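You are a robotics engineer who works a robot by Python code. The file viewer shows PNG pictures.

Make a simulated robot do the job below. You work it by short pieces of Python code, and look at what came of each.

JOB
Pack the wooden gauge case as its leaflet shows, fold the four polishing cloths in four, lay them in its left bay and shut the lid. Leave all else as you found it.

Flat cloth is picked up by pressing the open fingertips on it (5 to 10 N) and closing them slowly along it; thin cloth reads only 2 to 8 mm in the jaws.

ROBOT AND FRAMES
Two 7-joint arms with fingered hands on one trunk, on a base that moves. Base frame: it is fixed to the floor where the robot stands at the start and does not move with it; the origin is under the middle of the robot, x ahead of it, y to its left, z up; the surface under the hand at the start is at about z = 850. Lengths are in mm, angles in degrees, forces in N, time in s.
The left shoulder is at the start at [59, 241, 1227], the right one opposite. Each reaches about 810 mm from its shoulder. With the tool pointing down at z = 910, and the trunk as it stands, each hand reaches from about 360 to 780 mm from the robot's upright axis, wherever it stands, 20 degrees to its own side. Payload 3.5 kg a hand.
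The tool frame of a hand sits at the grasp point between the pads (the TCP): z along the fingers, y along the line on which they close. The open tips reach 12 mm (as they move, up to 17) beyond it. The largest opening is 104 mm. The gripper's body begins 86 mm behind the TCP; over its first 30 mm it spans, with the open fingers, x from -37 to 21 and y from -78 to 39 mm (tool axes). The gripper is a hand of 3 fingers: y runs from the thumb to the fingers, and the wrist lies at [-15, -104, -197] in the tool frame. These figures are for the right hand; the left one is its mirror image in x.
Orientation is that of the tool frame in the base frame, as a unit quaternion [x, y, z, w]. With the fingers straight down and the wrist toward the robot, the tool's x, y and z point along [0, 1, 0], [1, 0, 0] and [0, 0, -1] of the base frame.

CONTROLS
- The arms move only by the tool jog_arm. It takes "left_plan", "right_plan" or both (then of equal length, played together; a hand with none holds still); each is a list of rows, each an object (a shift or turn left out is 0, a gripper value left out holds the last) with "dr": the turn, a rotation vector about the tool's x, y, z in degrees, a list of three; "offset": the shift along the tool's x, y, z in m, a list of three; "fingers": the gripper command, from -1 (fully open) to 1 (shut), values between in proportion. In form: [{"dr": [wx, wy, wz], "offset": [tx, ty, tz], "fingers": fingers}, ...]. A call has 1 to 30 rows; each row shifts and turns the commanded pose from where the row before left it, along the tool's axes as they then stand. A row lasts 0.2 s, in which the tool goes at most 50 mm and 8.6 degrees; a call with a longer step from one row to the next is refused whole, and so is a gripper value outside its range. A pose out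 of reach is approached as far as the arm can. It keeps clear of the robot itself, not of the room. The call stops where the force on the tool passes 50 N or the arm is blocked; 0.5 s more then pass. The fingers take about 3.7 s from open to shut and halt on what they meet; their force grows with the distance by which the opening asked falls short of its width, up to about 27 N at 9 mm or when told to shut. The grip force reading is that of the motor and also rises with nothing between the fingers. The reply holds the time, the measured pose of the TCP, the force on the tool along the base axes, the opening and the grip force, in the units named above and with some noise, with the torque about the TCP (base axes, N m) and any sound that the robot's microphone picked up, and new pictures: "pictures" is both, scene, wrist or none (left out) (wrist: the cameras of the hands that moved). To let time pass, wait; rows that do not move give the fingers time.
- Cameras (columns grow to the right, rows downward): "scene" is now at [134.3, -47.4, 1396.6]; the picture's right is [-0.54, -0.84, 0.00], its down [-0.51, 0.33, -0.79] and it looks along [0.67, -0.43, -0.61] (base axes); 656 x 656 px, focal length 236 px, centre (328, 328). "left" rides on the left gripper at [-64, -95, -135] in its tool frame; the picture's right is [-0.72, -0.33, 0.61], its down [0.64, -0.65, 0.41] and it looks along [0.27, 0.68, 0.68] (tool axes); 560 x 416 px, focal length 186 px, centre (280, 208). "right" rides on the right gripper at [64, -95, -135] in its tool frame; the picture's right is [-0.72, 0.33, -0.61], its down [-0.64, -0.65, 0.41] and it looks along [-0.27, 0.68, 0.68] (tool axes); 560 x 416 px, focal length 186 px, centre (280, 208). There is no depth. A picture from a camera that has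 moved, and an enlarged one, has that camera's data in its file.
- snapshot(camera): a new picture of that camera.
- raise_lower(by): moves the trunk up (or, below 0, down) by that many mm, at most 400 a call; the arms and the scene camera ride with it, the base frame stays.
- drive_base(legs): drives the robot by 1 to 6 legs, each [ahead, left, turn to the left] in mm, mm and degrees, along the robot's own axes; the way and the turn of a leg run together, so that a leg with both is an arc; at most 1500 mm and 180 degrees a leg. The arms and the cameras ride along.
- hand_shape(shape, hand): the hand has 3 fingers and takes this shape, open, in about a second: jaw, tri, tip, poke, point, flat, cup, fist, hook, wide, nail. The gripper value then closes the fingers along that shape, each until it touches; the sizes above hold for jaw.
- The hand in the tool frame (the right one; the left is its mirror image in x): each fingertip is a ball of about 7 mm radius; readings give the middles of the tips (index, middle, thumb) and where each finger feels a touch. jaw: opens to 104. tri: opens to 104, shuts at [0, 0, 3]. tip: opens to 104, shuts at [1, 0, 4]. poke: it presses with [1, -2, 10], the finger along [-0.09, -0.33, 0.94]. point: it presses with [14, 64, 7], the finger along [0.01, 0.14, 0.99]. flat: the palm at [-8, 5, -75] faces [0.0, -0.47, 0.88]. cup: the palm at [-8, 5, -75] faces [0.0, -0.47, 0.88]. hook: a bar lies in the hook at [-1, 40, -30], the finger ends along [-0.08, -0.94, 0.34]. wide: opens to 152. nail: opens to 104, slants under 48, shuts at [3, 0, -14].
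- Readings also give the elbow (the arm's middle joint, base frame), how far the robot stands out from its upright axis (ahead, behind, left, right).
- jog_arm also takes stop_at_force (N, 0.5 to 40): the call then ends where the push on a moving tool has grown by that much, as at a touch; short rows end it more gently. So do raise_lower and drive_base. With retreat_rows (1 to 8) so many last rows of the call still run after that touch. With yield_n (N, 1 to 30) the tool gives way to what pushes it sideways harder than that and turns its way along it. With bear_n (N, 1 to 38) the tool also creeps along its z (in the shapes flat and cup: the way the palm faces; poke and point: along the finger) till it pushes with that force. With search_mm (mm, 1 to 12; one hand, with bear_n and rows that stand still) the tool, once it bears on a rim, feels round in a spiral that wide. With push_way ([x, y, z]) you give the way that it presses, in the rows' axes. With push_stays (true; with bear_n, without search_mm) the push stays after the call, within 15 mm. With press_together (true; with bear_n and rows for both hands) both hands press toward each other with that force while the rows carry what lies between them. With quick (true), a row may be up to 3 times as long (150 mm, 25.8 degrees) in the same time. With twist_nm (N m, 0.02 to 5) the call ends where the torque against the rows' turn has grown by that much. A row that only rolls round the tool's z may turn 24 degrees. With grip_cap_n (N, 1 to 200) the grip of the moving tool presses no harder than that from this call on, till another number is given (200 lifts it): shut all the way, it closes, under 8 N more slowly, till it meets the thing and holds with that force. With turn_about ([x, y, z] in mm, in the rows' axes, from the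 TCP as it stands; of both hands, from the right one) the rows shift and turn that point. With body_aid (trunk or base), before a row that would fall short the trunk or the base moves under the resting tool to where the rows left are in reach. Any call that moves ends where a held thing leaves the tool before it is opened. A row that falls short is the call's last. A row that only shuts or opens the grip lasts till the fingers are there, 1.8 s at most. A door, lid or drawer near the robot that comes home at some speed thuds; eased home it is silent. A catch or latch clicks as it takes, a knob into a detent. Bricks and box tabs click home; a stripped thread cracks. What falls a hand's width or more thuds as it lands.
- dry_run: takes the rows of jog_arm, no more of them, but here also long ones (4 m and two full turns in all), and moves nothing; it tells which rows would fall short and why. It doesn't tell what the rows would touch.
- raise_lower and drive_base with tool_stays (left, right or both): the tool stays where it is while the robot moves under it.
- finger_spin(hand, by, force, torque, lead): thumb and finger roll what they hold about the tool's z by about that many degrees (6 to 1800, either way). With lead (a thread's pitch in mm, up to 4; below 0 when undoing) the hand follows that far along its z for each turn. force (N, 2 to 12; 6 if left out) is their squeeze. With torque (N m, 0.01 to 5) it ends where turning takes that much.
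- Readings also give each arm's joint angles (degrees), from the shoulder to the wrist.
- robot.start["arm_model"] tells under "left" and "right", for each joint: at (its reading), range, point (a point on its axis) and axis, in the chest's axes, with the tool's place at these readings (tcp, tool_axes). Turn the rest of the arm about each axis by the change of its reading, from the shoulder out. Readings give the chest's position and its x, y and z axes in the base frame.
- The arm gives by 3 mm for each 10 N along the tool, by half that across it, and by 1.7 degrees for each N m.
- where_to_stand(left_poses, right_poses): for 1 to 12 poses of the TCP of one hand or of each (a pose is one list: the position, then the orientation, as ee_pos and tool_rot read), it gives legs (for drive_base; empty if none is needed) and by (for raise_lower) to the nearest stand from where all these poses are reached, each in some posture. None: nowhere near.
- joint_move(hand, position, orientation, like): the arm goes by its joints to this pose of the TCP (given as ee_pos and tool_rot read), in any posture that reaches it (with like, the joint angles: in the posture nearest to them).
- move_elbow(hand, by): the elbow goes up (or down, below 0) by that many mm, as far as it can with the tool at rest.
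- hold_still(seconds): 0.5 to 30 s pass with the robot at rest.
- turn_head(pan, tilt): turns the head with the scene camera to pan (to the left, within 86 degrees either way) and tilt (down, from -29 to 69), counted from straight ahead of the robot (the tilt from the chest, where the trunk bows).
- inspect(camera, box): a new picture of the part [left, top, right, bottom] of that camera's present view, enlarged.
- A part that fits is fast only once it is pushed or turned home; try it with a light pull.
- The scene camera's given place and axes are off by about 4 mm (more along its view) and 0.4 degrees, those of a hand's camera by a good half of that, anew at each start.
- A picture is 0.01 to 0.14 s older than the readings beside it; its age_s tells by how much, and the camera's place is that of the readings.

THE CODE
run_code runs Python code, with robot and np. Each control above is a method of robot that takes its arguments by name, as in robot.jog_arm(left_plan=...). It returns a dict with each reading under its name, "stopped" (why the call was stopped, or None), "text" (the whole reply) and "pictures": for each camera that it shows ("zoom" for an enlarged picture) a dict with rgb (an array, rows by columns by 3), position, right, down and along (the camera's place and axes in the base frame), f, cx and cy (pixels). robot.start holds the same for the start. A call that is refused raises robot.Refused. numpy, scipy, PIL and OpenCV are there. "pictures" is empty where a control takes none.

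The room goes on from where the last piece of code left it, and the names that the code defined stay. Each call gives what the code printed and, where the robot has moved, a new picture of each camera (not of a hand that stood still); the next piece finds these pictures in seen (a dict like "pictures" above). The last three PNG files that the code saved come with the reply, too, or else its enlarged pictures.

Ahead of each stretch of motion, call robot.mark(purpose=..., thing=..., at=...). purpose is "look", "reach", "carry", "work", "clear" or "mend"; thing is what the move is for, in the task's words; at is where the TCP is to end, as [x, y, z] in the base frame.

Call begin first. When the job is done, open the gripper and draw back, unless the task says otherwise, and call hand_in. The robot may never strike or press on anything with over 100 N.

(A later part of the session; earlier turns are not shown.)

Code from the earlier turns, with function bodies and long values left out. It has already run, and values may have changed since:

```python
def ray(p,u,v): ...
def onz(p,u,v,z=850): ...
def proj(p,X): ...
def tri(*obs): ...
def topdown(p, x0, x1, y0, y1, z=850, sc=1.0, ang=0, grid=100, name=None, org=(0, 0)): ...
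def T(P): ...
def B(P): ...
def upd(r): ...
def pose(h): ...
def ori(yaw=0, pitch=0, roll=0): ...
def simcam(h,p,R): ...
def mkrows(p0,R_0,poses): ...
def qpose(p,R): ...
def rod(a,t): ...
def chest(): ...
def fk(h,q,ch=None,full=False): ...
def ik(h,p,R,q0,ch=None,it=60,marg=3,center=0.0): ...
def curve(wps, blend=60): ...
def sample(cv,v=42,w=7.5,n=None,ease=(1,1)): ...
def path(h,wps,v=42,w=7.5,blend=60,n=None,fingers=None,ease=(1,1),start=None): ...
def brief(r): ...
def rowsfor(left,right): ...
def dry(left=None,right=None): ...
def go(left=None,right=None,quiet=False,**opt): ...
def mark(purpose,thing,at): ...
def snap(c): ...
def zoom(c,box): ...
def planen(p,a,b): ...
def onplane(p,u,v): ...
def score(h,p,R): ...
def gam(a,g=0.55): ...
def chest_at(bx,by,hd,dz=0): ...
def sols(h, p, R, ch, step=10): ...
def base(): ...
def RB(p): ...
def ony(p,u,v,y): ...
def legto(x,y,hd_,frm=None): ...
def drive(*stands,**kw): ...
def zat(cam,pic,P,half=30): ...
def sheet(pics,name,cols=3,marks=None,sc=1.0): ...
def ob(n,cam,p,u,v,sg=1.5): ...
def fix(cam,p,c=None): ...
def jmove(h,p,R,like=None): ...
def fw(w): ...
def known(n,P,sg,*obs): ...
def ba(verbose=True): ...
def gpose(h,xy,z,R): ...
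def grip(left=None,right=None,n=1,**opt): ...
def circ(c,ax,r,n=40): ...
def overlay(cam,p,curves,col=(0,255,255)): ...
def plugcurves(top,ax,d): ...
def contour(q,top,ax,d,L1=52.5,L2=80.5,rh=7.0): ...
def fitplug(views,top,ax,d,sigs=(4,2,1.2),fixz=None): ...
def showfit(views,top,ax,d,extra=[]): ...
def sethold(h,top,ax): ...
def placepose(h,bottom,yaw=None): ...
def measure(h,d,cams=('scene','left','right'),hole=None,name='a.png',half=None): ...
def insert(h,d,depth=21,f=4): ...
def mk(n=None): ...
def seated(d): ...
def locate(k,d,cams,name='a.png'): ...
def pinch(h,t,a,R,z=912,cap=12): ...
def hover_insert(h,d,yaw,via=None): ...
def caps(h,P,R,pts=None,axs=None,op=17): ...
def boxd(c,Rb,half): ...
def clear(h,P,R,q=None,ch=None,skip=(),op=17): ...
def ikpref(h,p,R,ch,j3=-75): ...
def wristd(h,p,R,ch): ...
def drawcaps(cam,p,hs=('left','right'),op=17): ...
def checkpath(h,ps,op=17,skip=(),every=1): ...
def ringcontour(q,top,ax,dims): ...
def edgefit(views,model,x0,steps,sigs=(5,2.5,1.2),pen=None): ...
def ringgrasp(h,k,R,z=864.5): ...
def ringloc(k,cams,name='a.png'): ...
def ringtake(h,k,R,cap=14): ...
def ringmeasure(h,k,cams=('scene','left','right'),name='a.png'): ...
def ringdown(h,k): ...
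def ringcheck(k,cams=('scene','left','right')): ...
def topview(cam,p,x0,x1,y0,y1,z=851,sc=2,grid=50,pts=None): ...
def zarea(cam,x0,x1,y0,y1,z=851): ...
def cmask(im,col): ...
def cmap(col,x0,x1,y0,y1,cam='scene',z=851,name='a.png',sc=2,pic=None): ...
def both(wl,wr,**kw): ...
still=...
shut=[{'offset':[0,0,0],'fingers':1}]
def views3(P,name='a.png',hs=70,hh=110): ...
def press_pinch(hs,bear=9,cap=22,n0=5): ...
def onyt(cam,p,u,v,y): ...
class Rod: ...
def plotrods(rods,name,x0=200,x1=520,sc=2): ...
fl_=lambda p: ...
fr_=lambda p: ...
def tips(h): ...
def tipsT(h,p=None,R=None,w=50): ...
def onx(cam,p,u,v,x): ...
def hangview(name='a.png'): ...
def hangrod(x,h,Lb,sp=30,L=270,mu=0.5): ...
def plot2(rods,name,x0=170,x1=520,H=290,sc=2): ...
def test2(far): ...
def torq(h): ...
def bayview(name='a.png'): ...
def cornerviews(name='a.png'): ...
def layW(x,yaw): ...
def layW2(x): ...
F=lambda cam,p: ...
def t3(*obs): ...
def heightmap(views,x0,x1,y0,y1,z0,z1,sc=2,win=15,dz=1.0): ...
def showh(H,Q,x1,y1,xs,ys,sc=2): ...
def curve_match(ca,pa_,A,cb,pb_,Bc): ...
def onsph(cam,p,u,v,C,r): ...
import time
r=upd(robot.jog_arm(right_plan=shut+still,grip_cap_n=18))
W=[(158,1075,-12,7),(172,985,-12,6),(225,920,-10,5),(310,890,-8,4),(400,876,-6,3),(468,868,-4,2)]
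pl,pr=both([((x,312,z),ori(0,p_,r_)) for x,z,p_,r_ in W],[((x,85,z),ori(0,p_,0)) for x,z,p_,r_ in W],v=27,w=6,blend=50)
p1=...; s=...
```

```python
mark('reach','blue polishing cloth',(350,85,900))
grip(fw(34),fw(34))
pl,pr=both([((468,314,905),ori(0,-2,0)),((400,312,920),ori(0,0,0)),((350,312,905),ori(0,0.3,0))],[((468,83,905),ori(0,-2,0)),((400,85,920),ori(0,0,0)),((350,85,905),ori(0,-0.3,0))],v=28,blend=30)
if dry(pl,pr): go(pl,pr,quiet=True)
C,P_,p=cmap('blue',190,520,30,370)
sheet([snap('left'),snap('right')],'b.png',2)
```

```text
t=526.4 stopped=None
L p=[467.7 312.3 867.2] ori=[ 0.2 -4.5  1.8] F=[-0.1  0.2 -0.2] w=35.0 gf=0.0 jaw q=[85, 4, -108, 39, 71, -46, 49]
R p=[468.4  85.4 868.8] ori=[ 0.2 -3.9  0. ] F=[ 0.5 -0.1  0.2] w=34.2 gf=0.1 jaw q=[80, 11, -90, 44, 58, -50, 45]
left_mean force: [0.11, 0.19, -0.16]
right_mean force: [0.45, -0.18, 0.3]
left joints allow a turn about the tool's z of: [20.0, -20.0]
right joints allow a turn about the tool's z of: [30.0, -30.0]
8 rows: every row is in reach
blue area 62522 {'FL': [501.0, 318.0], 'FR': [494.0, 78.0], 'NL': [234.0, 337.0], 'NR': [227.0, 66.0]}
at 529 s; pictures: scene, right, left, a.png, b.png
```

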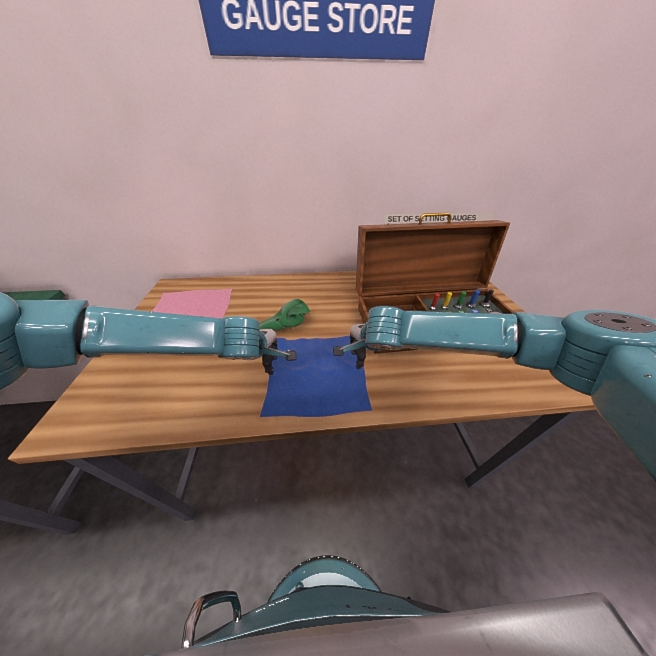

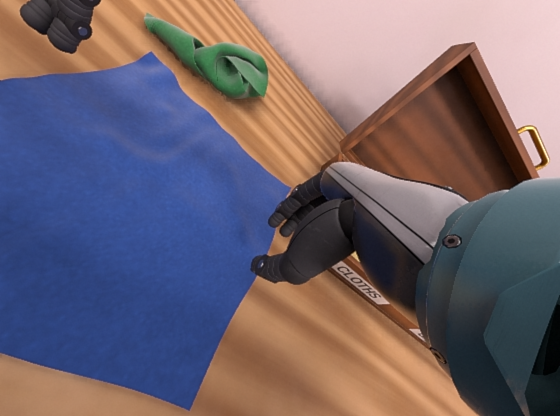

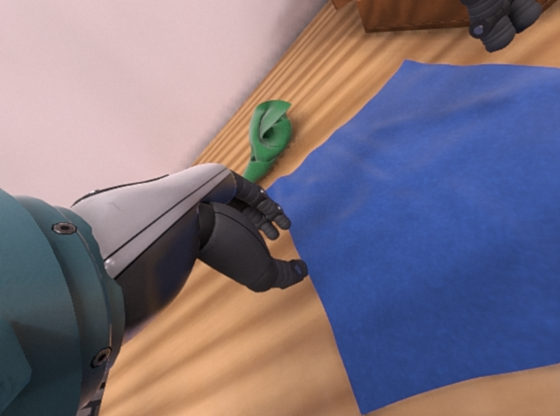

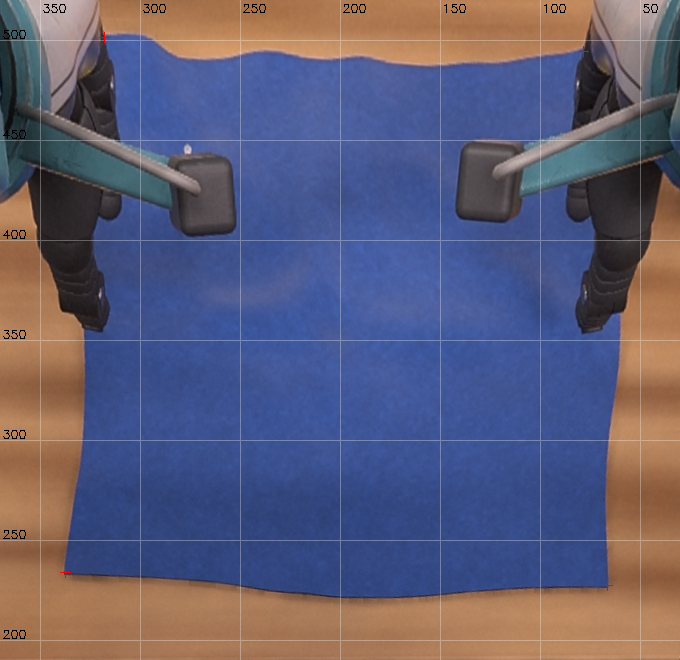

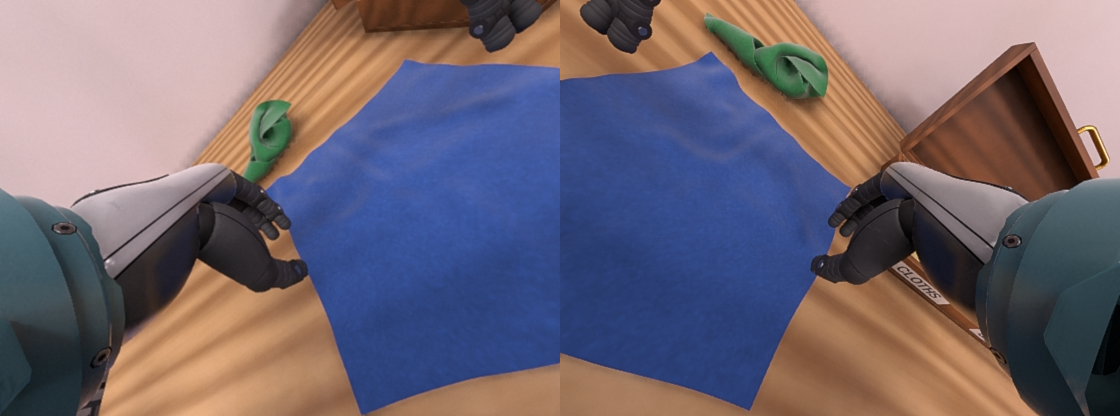

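```python
rp=fix('right',snap('right'));lp=fix('left',snap('left'))
print('FL',T(onz(rp,151,51,852)),'FR',T(onz(lp,406,60,852)),'NL',T(onz(lp,361,414,852)),'NR',T(onz(rp,191,409,852)))
mark('work','blue polishing cloth',(360,81,864))
pl,pr=both([((364,308,866),ori(-1,0.3,0))],[((359.5,81,866),ori(-1,-0.3,0))],v=14)
go(pl,pr,quiet=True)
r=press_pinch(['left','right'],bear=8,cap=20,n0=4)
C,P_,p=cmap('blue',190,520,30,370)
sheet([zoom('left',[200,130,480,338]),zoom('right',[80,130,360,338])],'b.png',2)
```

```text
FL [504.2 337.8 852. ] FR [495.7  69.3 852. ] NL [233.5 337.5 852. ] NR [228.1  65.3 852. ]
t=533.4 stopped=None
L p=[365.  307.9 862.5] ori=[-0.9  0.7 -0. ] F=[0.5 0.6 7.6] w=0.0 gf=20.1 jaw q=[90, 22, -116, 87, 42, -54, 90]
R p=[359.   82.4 863.2] ori=[-0.6 -0.4  0. ] F=[-0.6  0.2  8.4] w=0.0 gf=19.9 jaw q=[78, 30, -96, 90, 37, -62, 78]
left_mean force: [0.62, 0.04, 7.06]
left_touch: [-, -, [-2.6, -15.6, 13.2]]
right_mean force: [0.5, -0.07, 7.04]
left joints allow a turn about the tool's z of: [40.0, -90.0]
right joints allow a turn about the tool's z of: [90.0, -40.0]
left [[-6.0, 2.0, 3.8], [11.1, 2.3, 4.6], [-0.4, -11.3, 4.2]]
right [[8.0, 2.4, 4.3], [-12.2, 0.9, 2.3], [-0.9, -7.9, 4.4]]
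blue area 50517 {'FL': [473.0, 303.0], 'FR': [468.0, 83.0], 'NL': [247.0, 336.0], 'NR': [249.0, 64.0]}
at 533 s; pictures: scene, right, left, a.png, b.png
```

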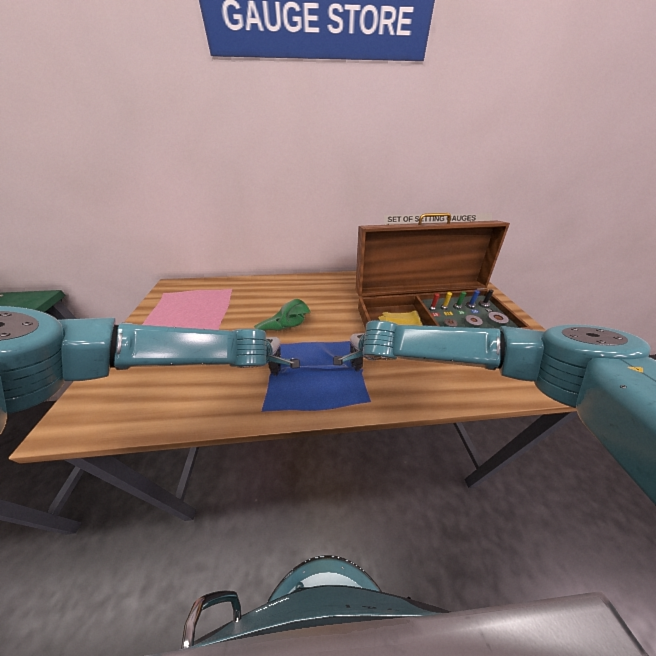

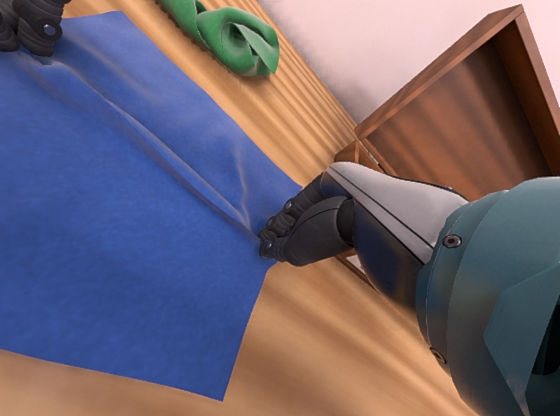

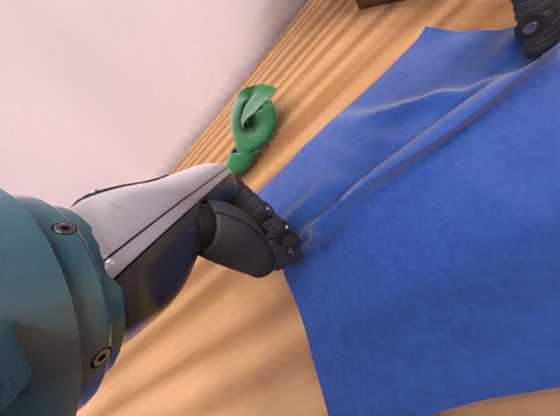

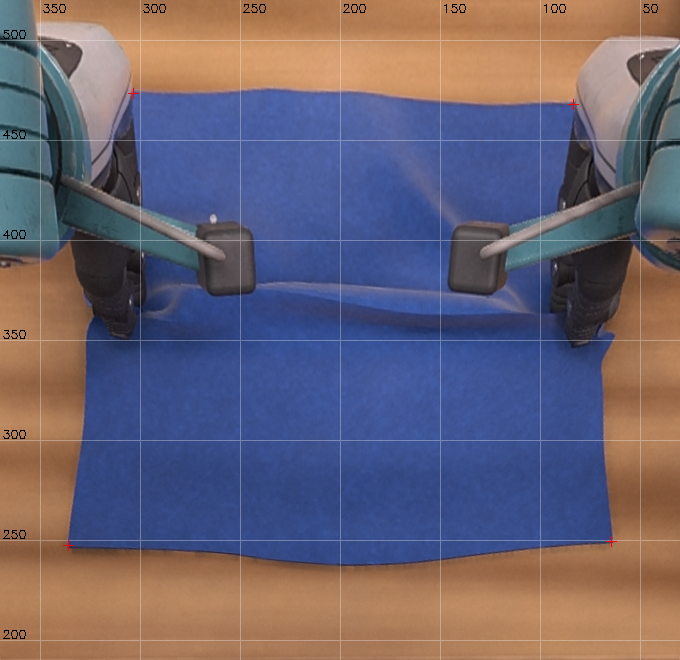

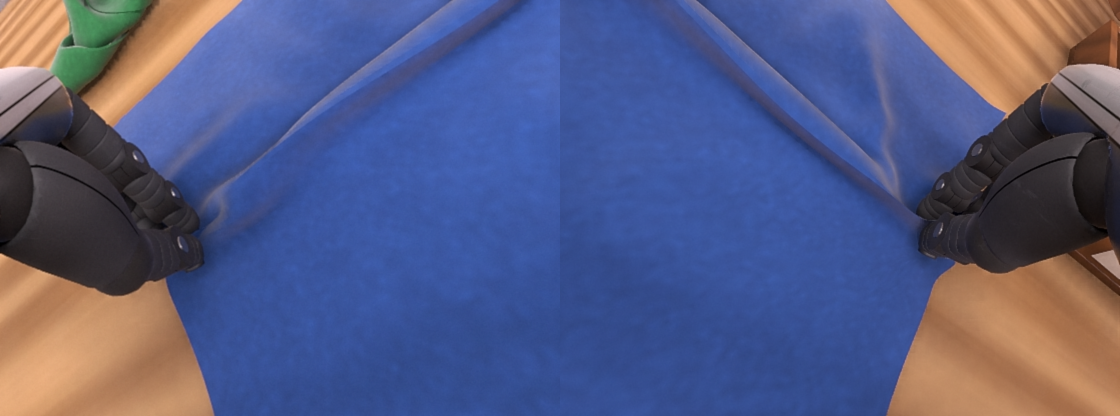

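```python
mark('work','blue polishing cloth',(478,81,1005))
pl,pr=both([((365,308,930),ori(0,0,0)),((385,308,1000),None),((475,308,1005),None)],[((361,81,930),ori(0,0,0)),((385,81,1000),None),((475,81,1005),None)],v=24,blend=50)
if dry(pl,pr): go(pl,pr)
time.sleep(1.5)
hangview()
```

```text
11 rows: every row is in reach
t=536.1 stopped=None
L p=[ 475.2  308.  1000.2] ori=[ 0.  -0.3  0. ] F=[-0.1  0.3  0. ] w=0.0 gf=19.9 jaw q=[100, 12, -106, 57, 72, -55, 55]
R p=[475.6  79.8 999.8] ori=[-0.2 -0.2 -0.1] F=[ 0.6 -0.3  0. ] w=0.0 gf=20.1 jaw q=[91, 18, -87, 60, 58, -62, 49]
left joints allow a turn about the tool's z of: [50.0, -40.0]
right joints allow a turn about the tool's z of: [50.0, -50.0]
at 537 s; pictures: scene, right, left, a.png
```

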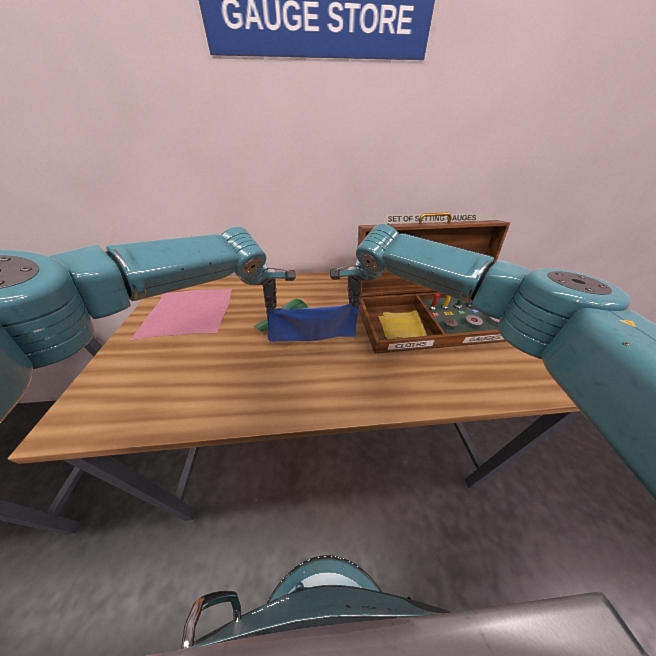

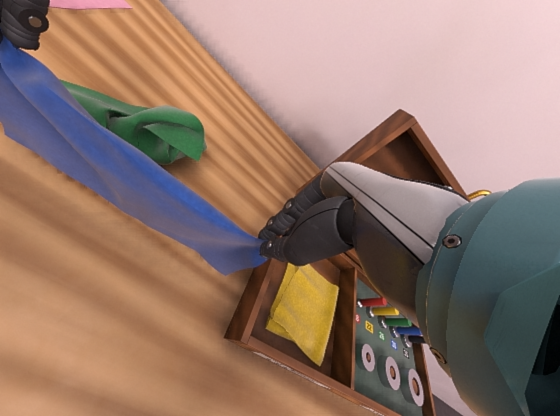

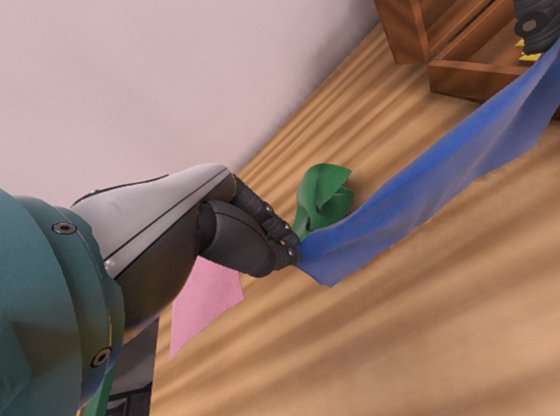

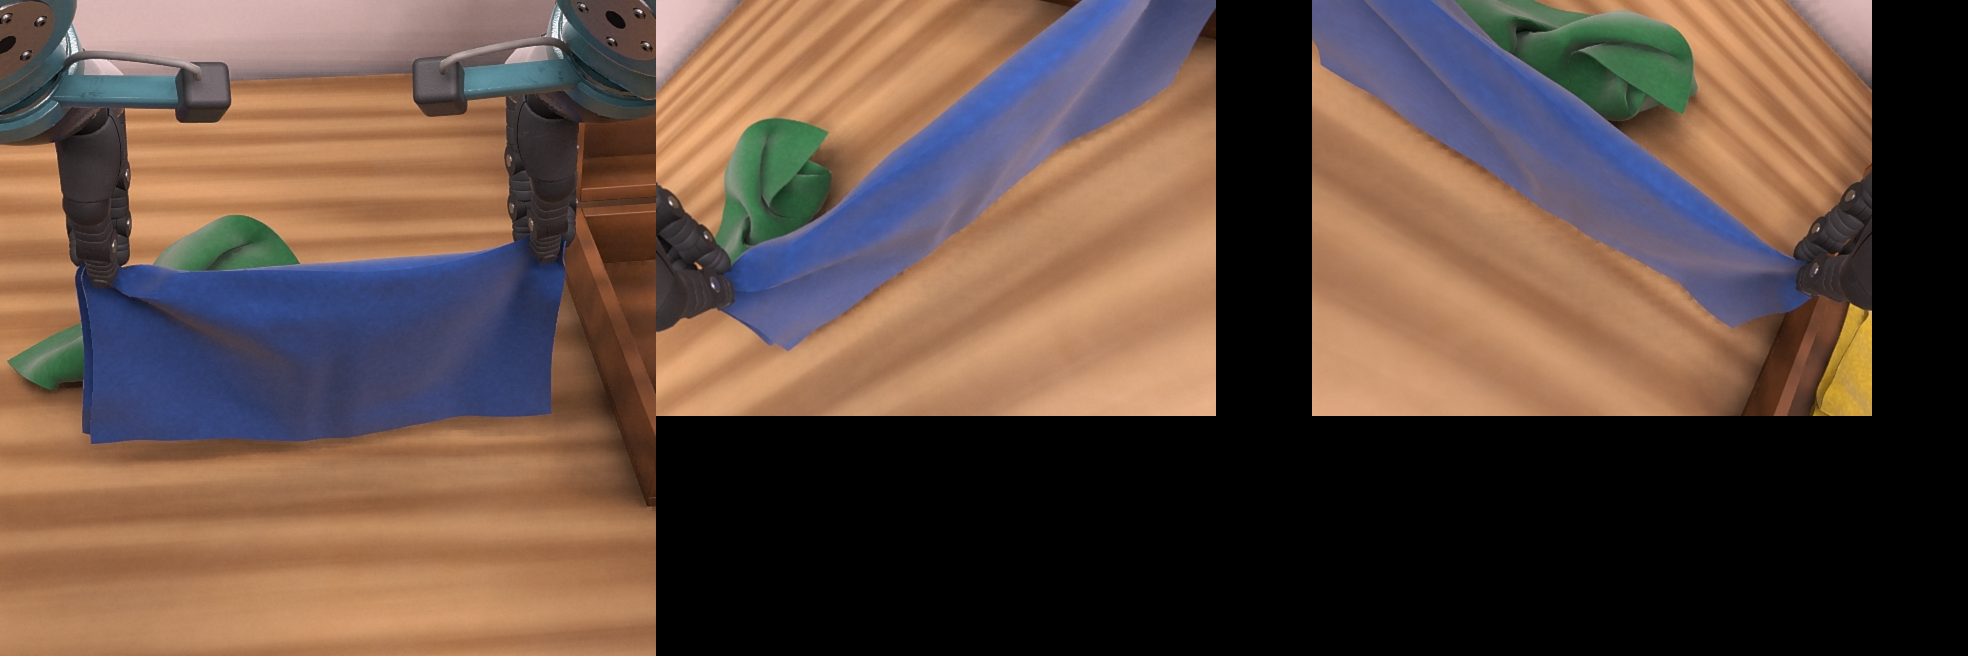

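```python
W=[(462,980,0),(400,961,0),(345,942,2),(305,910,6),(276,880,10),(252,871,12)]
mark('work','blue polishing cloth',(252,80,871))
pl,pr=both([((x,308.5,z),ori(0,p_,0)) for x,z,p_ in W],[((x,80,z),ori(0,p_,0)) for x,z,p_ in W],v=28,blend=30)
if dry(pl,pr): go(pl,pr)
C,P_,p=cmap('blue',190,460,30,370)
sheet([snap('left'),snap('right')],'b.png',2)
```

```text
12 rows: every row is in reach
t=540.5 stopped=None
L p=[251.9 308.3 870.7] ori=[ 0.1 11.7  0.4] F=[-0.6  0.8  0.6] w=0.0 gf=19.7 jaw q=[88, 27, -121, 119, 16, -80, 115]
R p=[253.1  79.4 870.5] ori=[ 0.3 12.4 -0.2] F=[1.1 0.1 0.9] w=0.0 gf=20.0 jaw q=[71, 40, -102, 122, 7, -80, 98]
left joints allow a turn about the tool's z of: [360.0, -80.0]
right joints allow a turn about the tool's z of: [90.0, -80.0]
blue area 27545 {'FL': [366.0, 339.0], 'FR': [371.0, 70.0], 'NL': [251.0, 303.0], 'NR': [254.0, 88.0]}
at 541 s; pictures: scene, right, left, a.png, b.png
```

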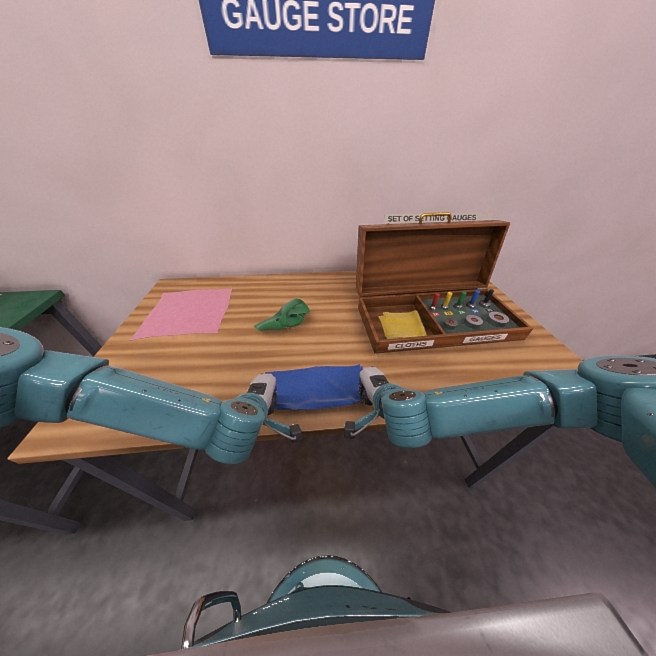

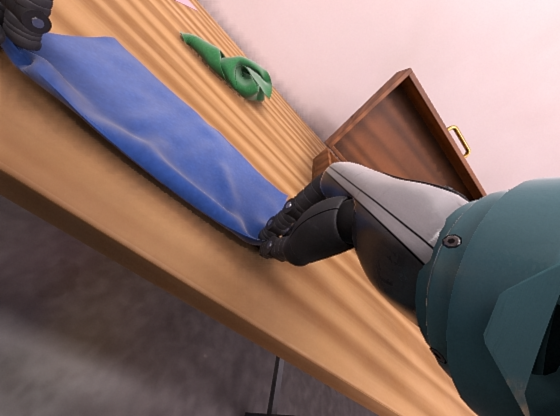

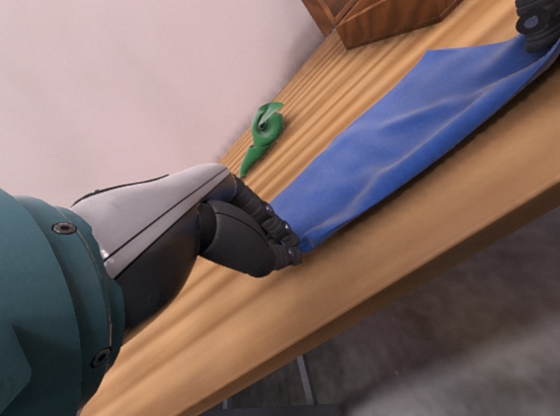

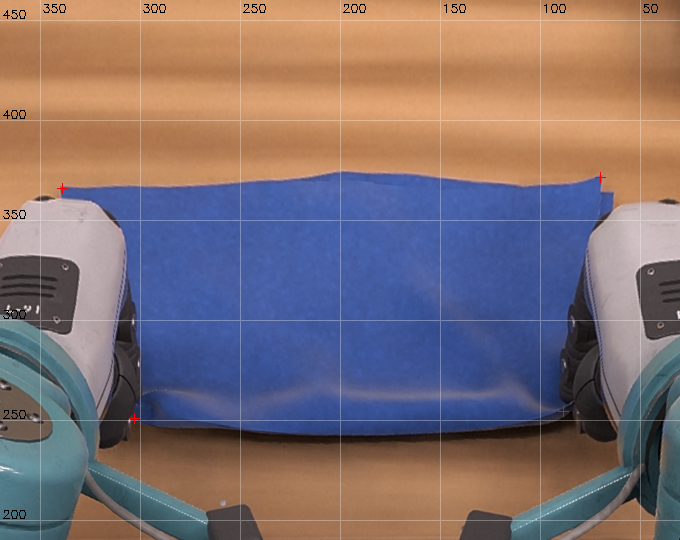

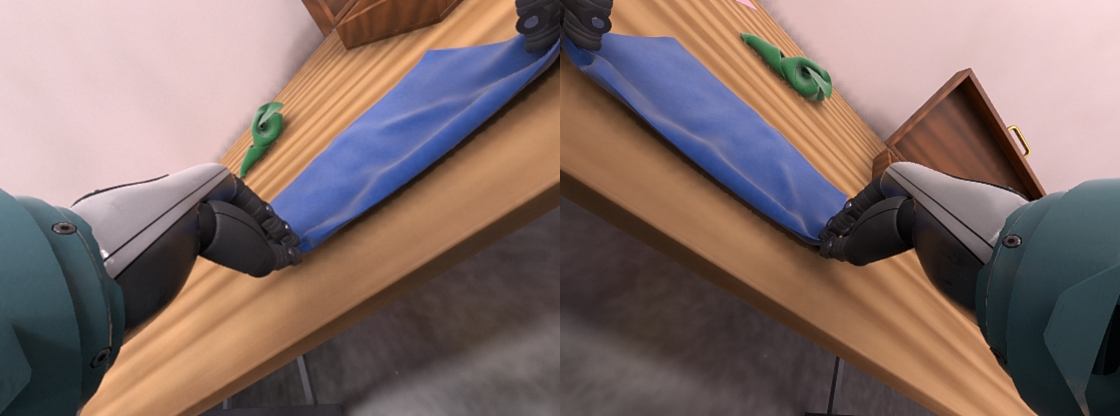

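```python
mark('reach','blue polishing cloth',(346,201,915))
grip(fw(20),fw(20))
pl,pr=both([((250,310,915),ori(0,8,0)),((255,275,945),ori(-45)),((264,203,925),ori(-90))],[((250,78,915),ori(0,8,0)),((305,115,945),ori(45)),((346,200,925),ori(90))],v=34,w=8,blend=40)
pl[4][2]=fw(44);pr[4][2]=fw(44)
if dry(pl,pr):
    go(pl[:4],pr[:4],quiet=True) if False else None
    go(pl,pr)
C,P_,p=cmap('blue',190,460,30,370)
sheet([snap('left'),snap('right')],'b.png',2)
```

```text
t=541.7 stopped=None
L p=[252.1 308.2 870.8] ori=[ 0.2 12.1  0.2] F=[ 0.1  0.5 -0.2] w=21.3 gf=0.0 jaw q=[88, 27, -121, 119, 16, -81, 116]
R p=[253.   79.3 869.9] ori=[ 0.1 12.2 -0.2] F=[ 1.3 -0.1  0.2] w=20.9 gf=0.1 jaw q=[71, 40, -102, 122, 7, -80, 98]
left_mean force: [0.18, 0.51, -0.12]
right_mean force: [1.23, -0.58, 0.28]
left joints allow a turn about the tool's z of: [360.0, -80.0]
right joints allow a turn about the tool's z of: [90.0, -80.0]
15 rows: every row is in reach
t=545.9 stopped=None
L p=[264.8 203.1 925.4] ori=[-90.1   0.3  -0.2] F=[-0.1  0.4  0. ] w=42.6 gf=0.0 jaw q=[95, 21, -109, 85, 115, -39, -40]
R p=[346.2 199.9 925.4] ori=[90.   0.2  0.3] F=[ 0.3 -1.   0. ] w=42.9 gf=0.1 jaw q=[84, 14, -90, 57, 113, -58, -57]
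left joints allow a turn about the tool's z of: [70.0, -10.0]
right joints allow a turn about the tool's z of: [30.0, -20.0]
blue area 29355 {'FL': [367.0, 338.0], 'FR': [373.0, 70.0], 'NL': [252.0, 323.0], 'NR': [260.0, 62.0]}
at 546 s; pictures: scene, right, left, a.png, b.png
```

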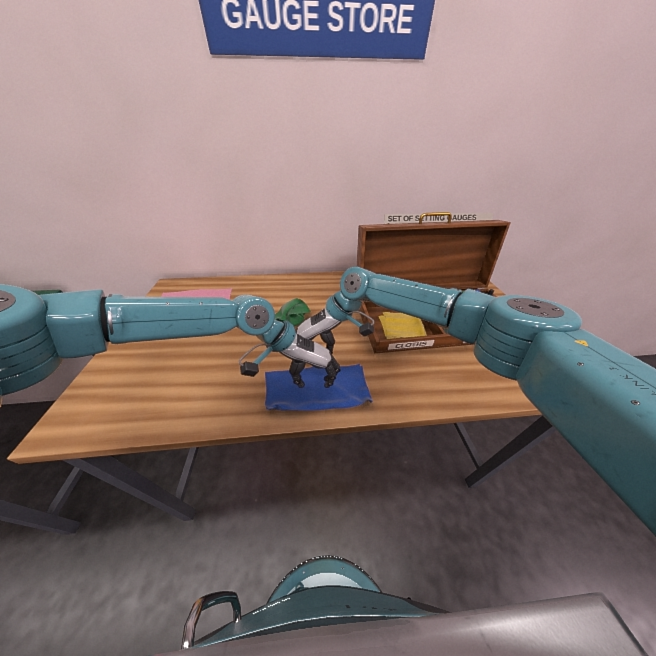

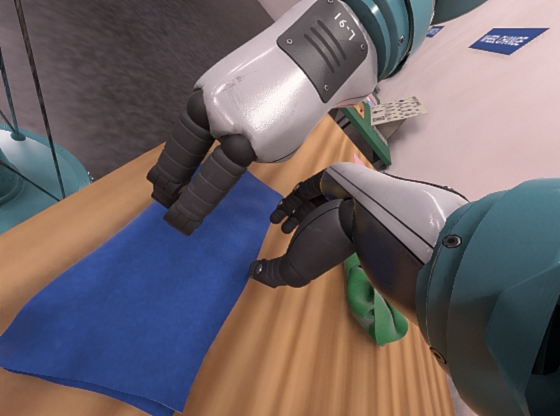

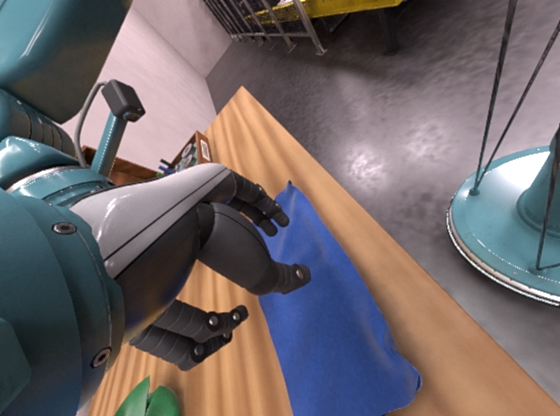

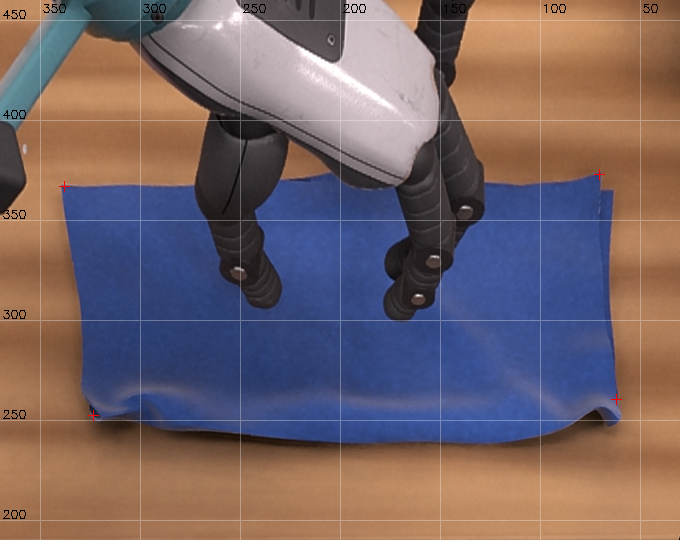

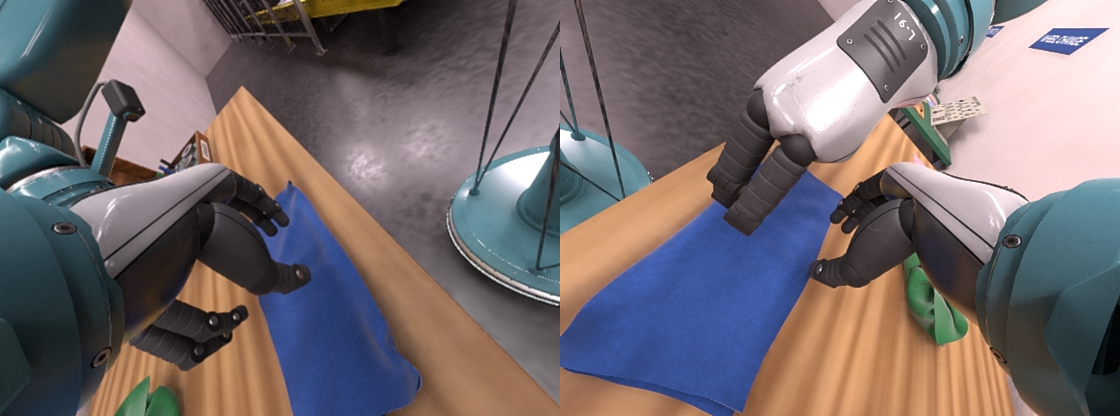

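```python
mark('work','blue polishing cloth',(346,201,865))
pl,pr=both([((255,197,895),ori(-88)),((254,196.5,867),ori(-88))],[((346,201,895),ori(91)),((346,201,866.5),ori(91))],v=16,blend=15)
if dry(pl,pr): go(pl,pr)
r=press_pinch(['left','right'],bear=8,cap=20,n0=4)
C,P_,p=cmap('blue',190,460,30,370)
sheet([zoom('left',[200,130,480,338]),zoom('right',[80,130,360,338])],'b.png',2)
```

```text
5 rows: every row is in reach
t=547.3 stopped=None
L p=[254.2 197.3 866.5] ori=[-88.3  -0.1  -0.2] F=[0.1 0.1 0.7] w=42.6 gf=0.1 jaw q=[90, 18, -113, 83, 111, -32, -39]
R p=[346.  200.7 866.4] ori=[90.9  0.2 -0.2] F=[ 1.  -0.4  0.5] w=42.9 gf=0.0 jaw q=[78, 10, -89, 49, 112, -56, -66]
left joints allow a turn about the tool's z of: [70.0, -10.0]
right joints allow a turn about the tool's z of: [30.0, -10.0]
t=551.3 stopped=None
L p=[255.1 194.6 864. ] ori=[-87.8   0.2   0.4] F=[ 2.5 -2.5  7.9] w=0.0 gf=20.2 jaw q=[90, 18, -114, 83, 110, -31, -38]
R p=[345.2 202.3 863.9] ori=[90.9  0.3 -0.2] F=[-1.8 -0.1  7.7] w=0.0 gf=20.0 jaw q=[77, 10, -88, 48, 112, -56, -66]
left_mean force: [0.8, -0.82, 7.17]
right_mean force: [-0.33, -0.6, 7.43]
left joints allow a turn about the tool's z of: [70.0, 0.0]
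right joints allow a turn about the tool's z of: [30.0, -10.0]
left [[-7.4, 4.0, 4.2], [11.4, 5.0, 4.4], [-0.4, -9.6, 4.4]]
right [[6.9, 1.1, 3.6], [-12.0, 4.1, 3.5], [-1.4, -11.7, 3.1]]
blue area 15292 {'FL': [346.0, 295.0], 'FR': [371.0, 89.0], 'NL': [259.0, 305.0], 'NR': [257.0, 82.0]}
at 551 s; pictures: scene, right, left, a.png, b.png
```

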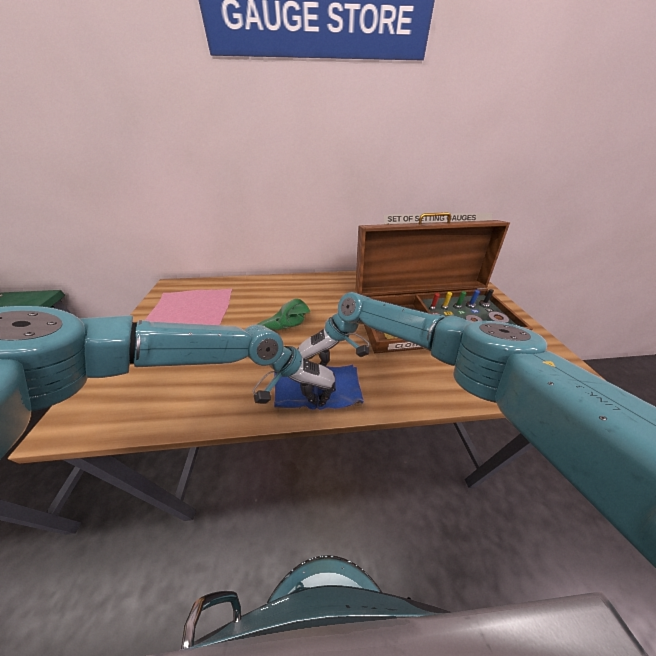

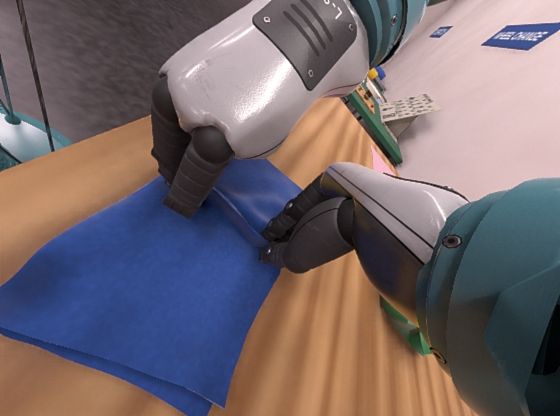

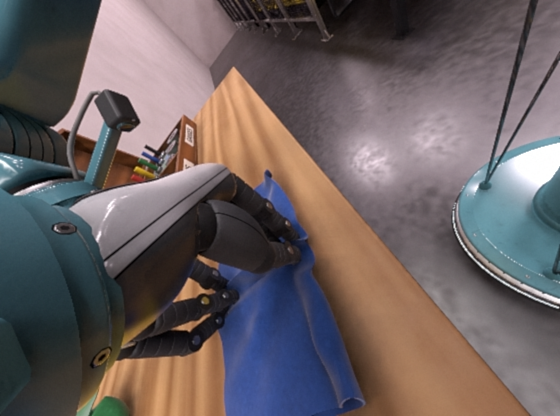

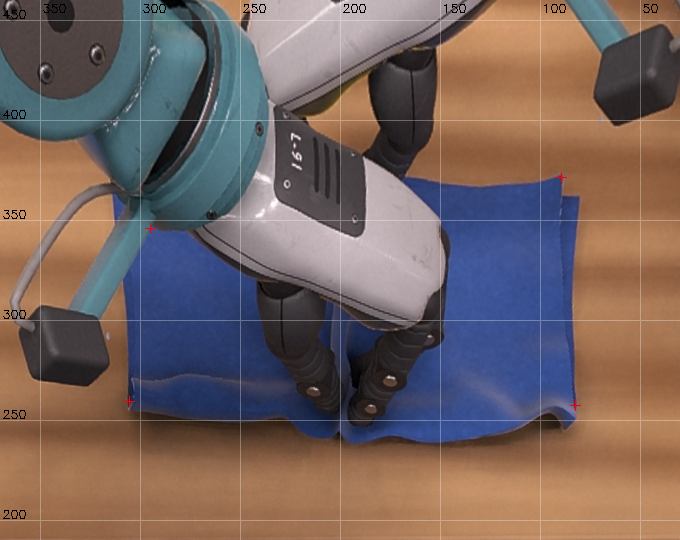

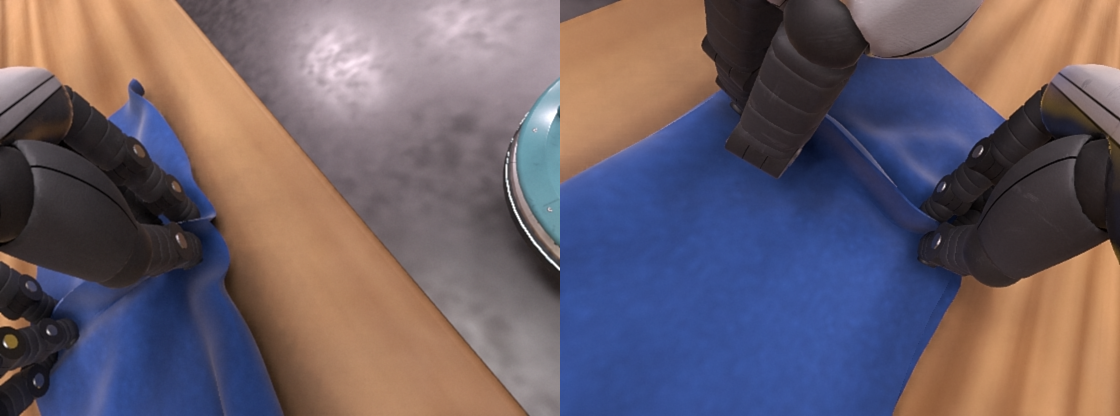

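```python
mark('work','blue polishing cloth',(346,201,1035))
pl,pr=both([((254.5,197,940),ori(-88)),((254.5,198,1038),ori(-89))],[((346,201,940),ori(91)),((346,200,1038),ori(90))],v=22,blend=30)
if dry(pl,pr): go(pl,pr)
time.sleep(1.5)
views3((300,200,970),hs=55)
```

```text
10 rows: every row is in reach
t=553.9 stopped=None
L p=[ 254.9  198.8 1033. ] ori=[-88.9  -0.2  -0.6] F=[ 3.7  0.1 -0.4] w=0.0 gf=19.5 jaw q=[108, 23, -106, 92, 120, -46, -32]
R p=[ 345.6  199.8 1033.1] ori=[90.4 -0.3  0.2] F=[-2.5  0.5 -0.3] w=0.0 gf=19.9 jaw q=[94, 16, -86, 62, 114, -67, -49]
left joints allow a turn about the tool's z of: [80.0, -20.0]
right joints allow a turn about the tool's z of: [80.0, -30.0]
at 555 s; pictures: scene, right, left, a.png
```

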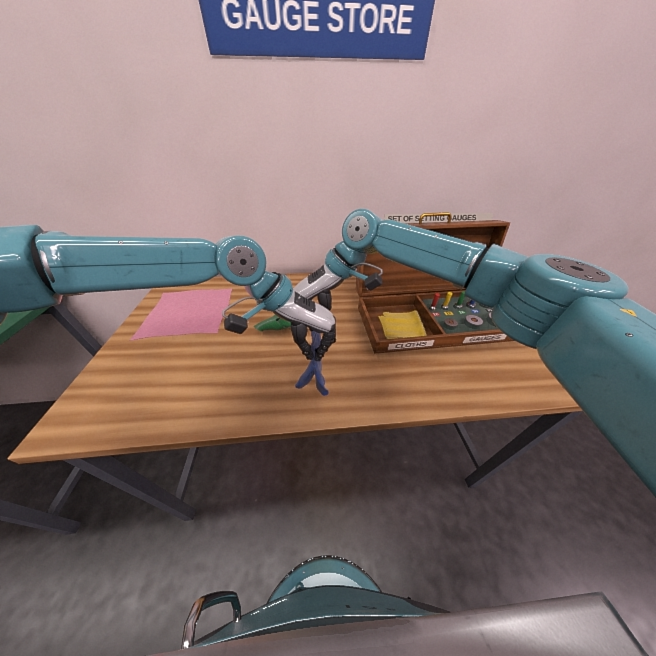

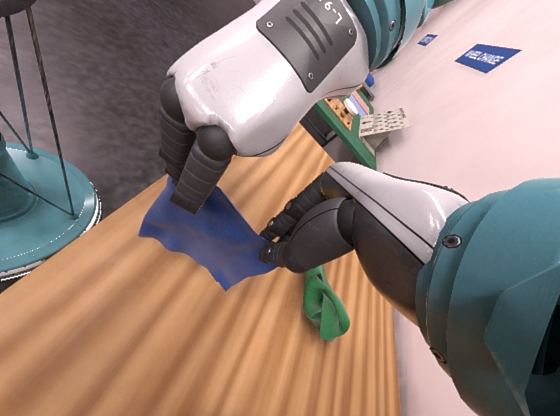

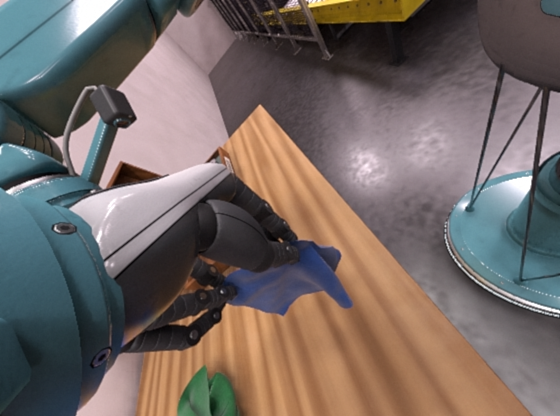

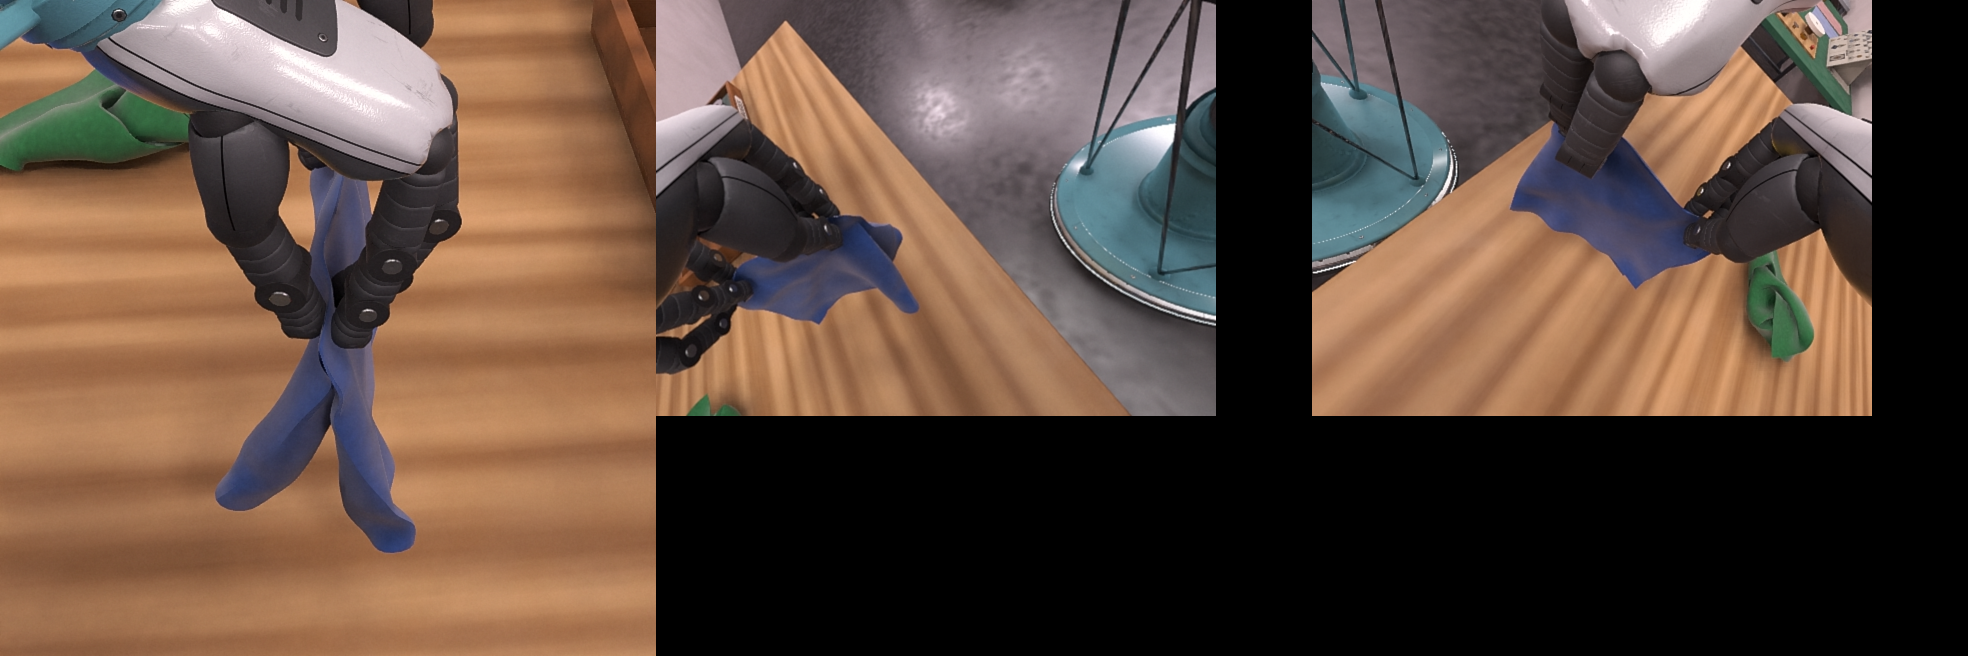

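```python
mark('carry','blue polishing cloth',(558,-126,894))
r=drive((-4,70,0))
print(pose('left')[0],pose('right')[0])
W=[(30,1000),(-10,982),(-50,963)]
xl,xr=468,555.5
pl,pr=both([((xl,y,z),ori(-90)) for y,z in W],[((xr,y,z),ori(90)) for y,z in W],v=20,blend=30)
checkpath('left',pl,op=5);checkpath('right',pr,op=5)
ok=dry(pl,pr)
bayview()
```

```text
t=557.4 stopped=None
L p=[ 453.8   53.2 1032.9] ori=[-89.   -0.4  -0.4] F=[ 3.6 -0.5 -0.2] w=0.0 gf=20.4 jaw q=[108, 23, -106, 92, 120, -46, -32]
R p=[ 544.7   54.7 1033.3] ori=[90.7 -0.3  0.2] F=[-2.3  0.6  0. ] w=0.0 gf=19.7 jaw q=[94, 16, -86, 62, 114, -67, -49]
base [-8.8 65.8  0.3]
[ 453.8   53.2 1032.9] [ 544.7   54.7 1033.3]
((50.0, 'thumb/case'), np.float64(0.1)) max ik err 0.3 [  98.    3. -107.   71.  118.  -42.  -34.]
((50.0, 'thumb/case'), np.float64(0.0)) max ik err 0.3 [ 86.  28. -85.  63. 114. -66. -63.]
9 rows: every row is in reach
at 558 s; pictures: scene, right, left, a.png
```

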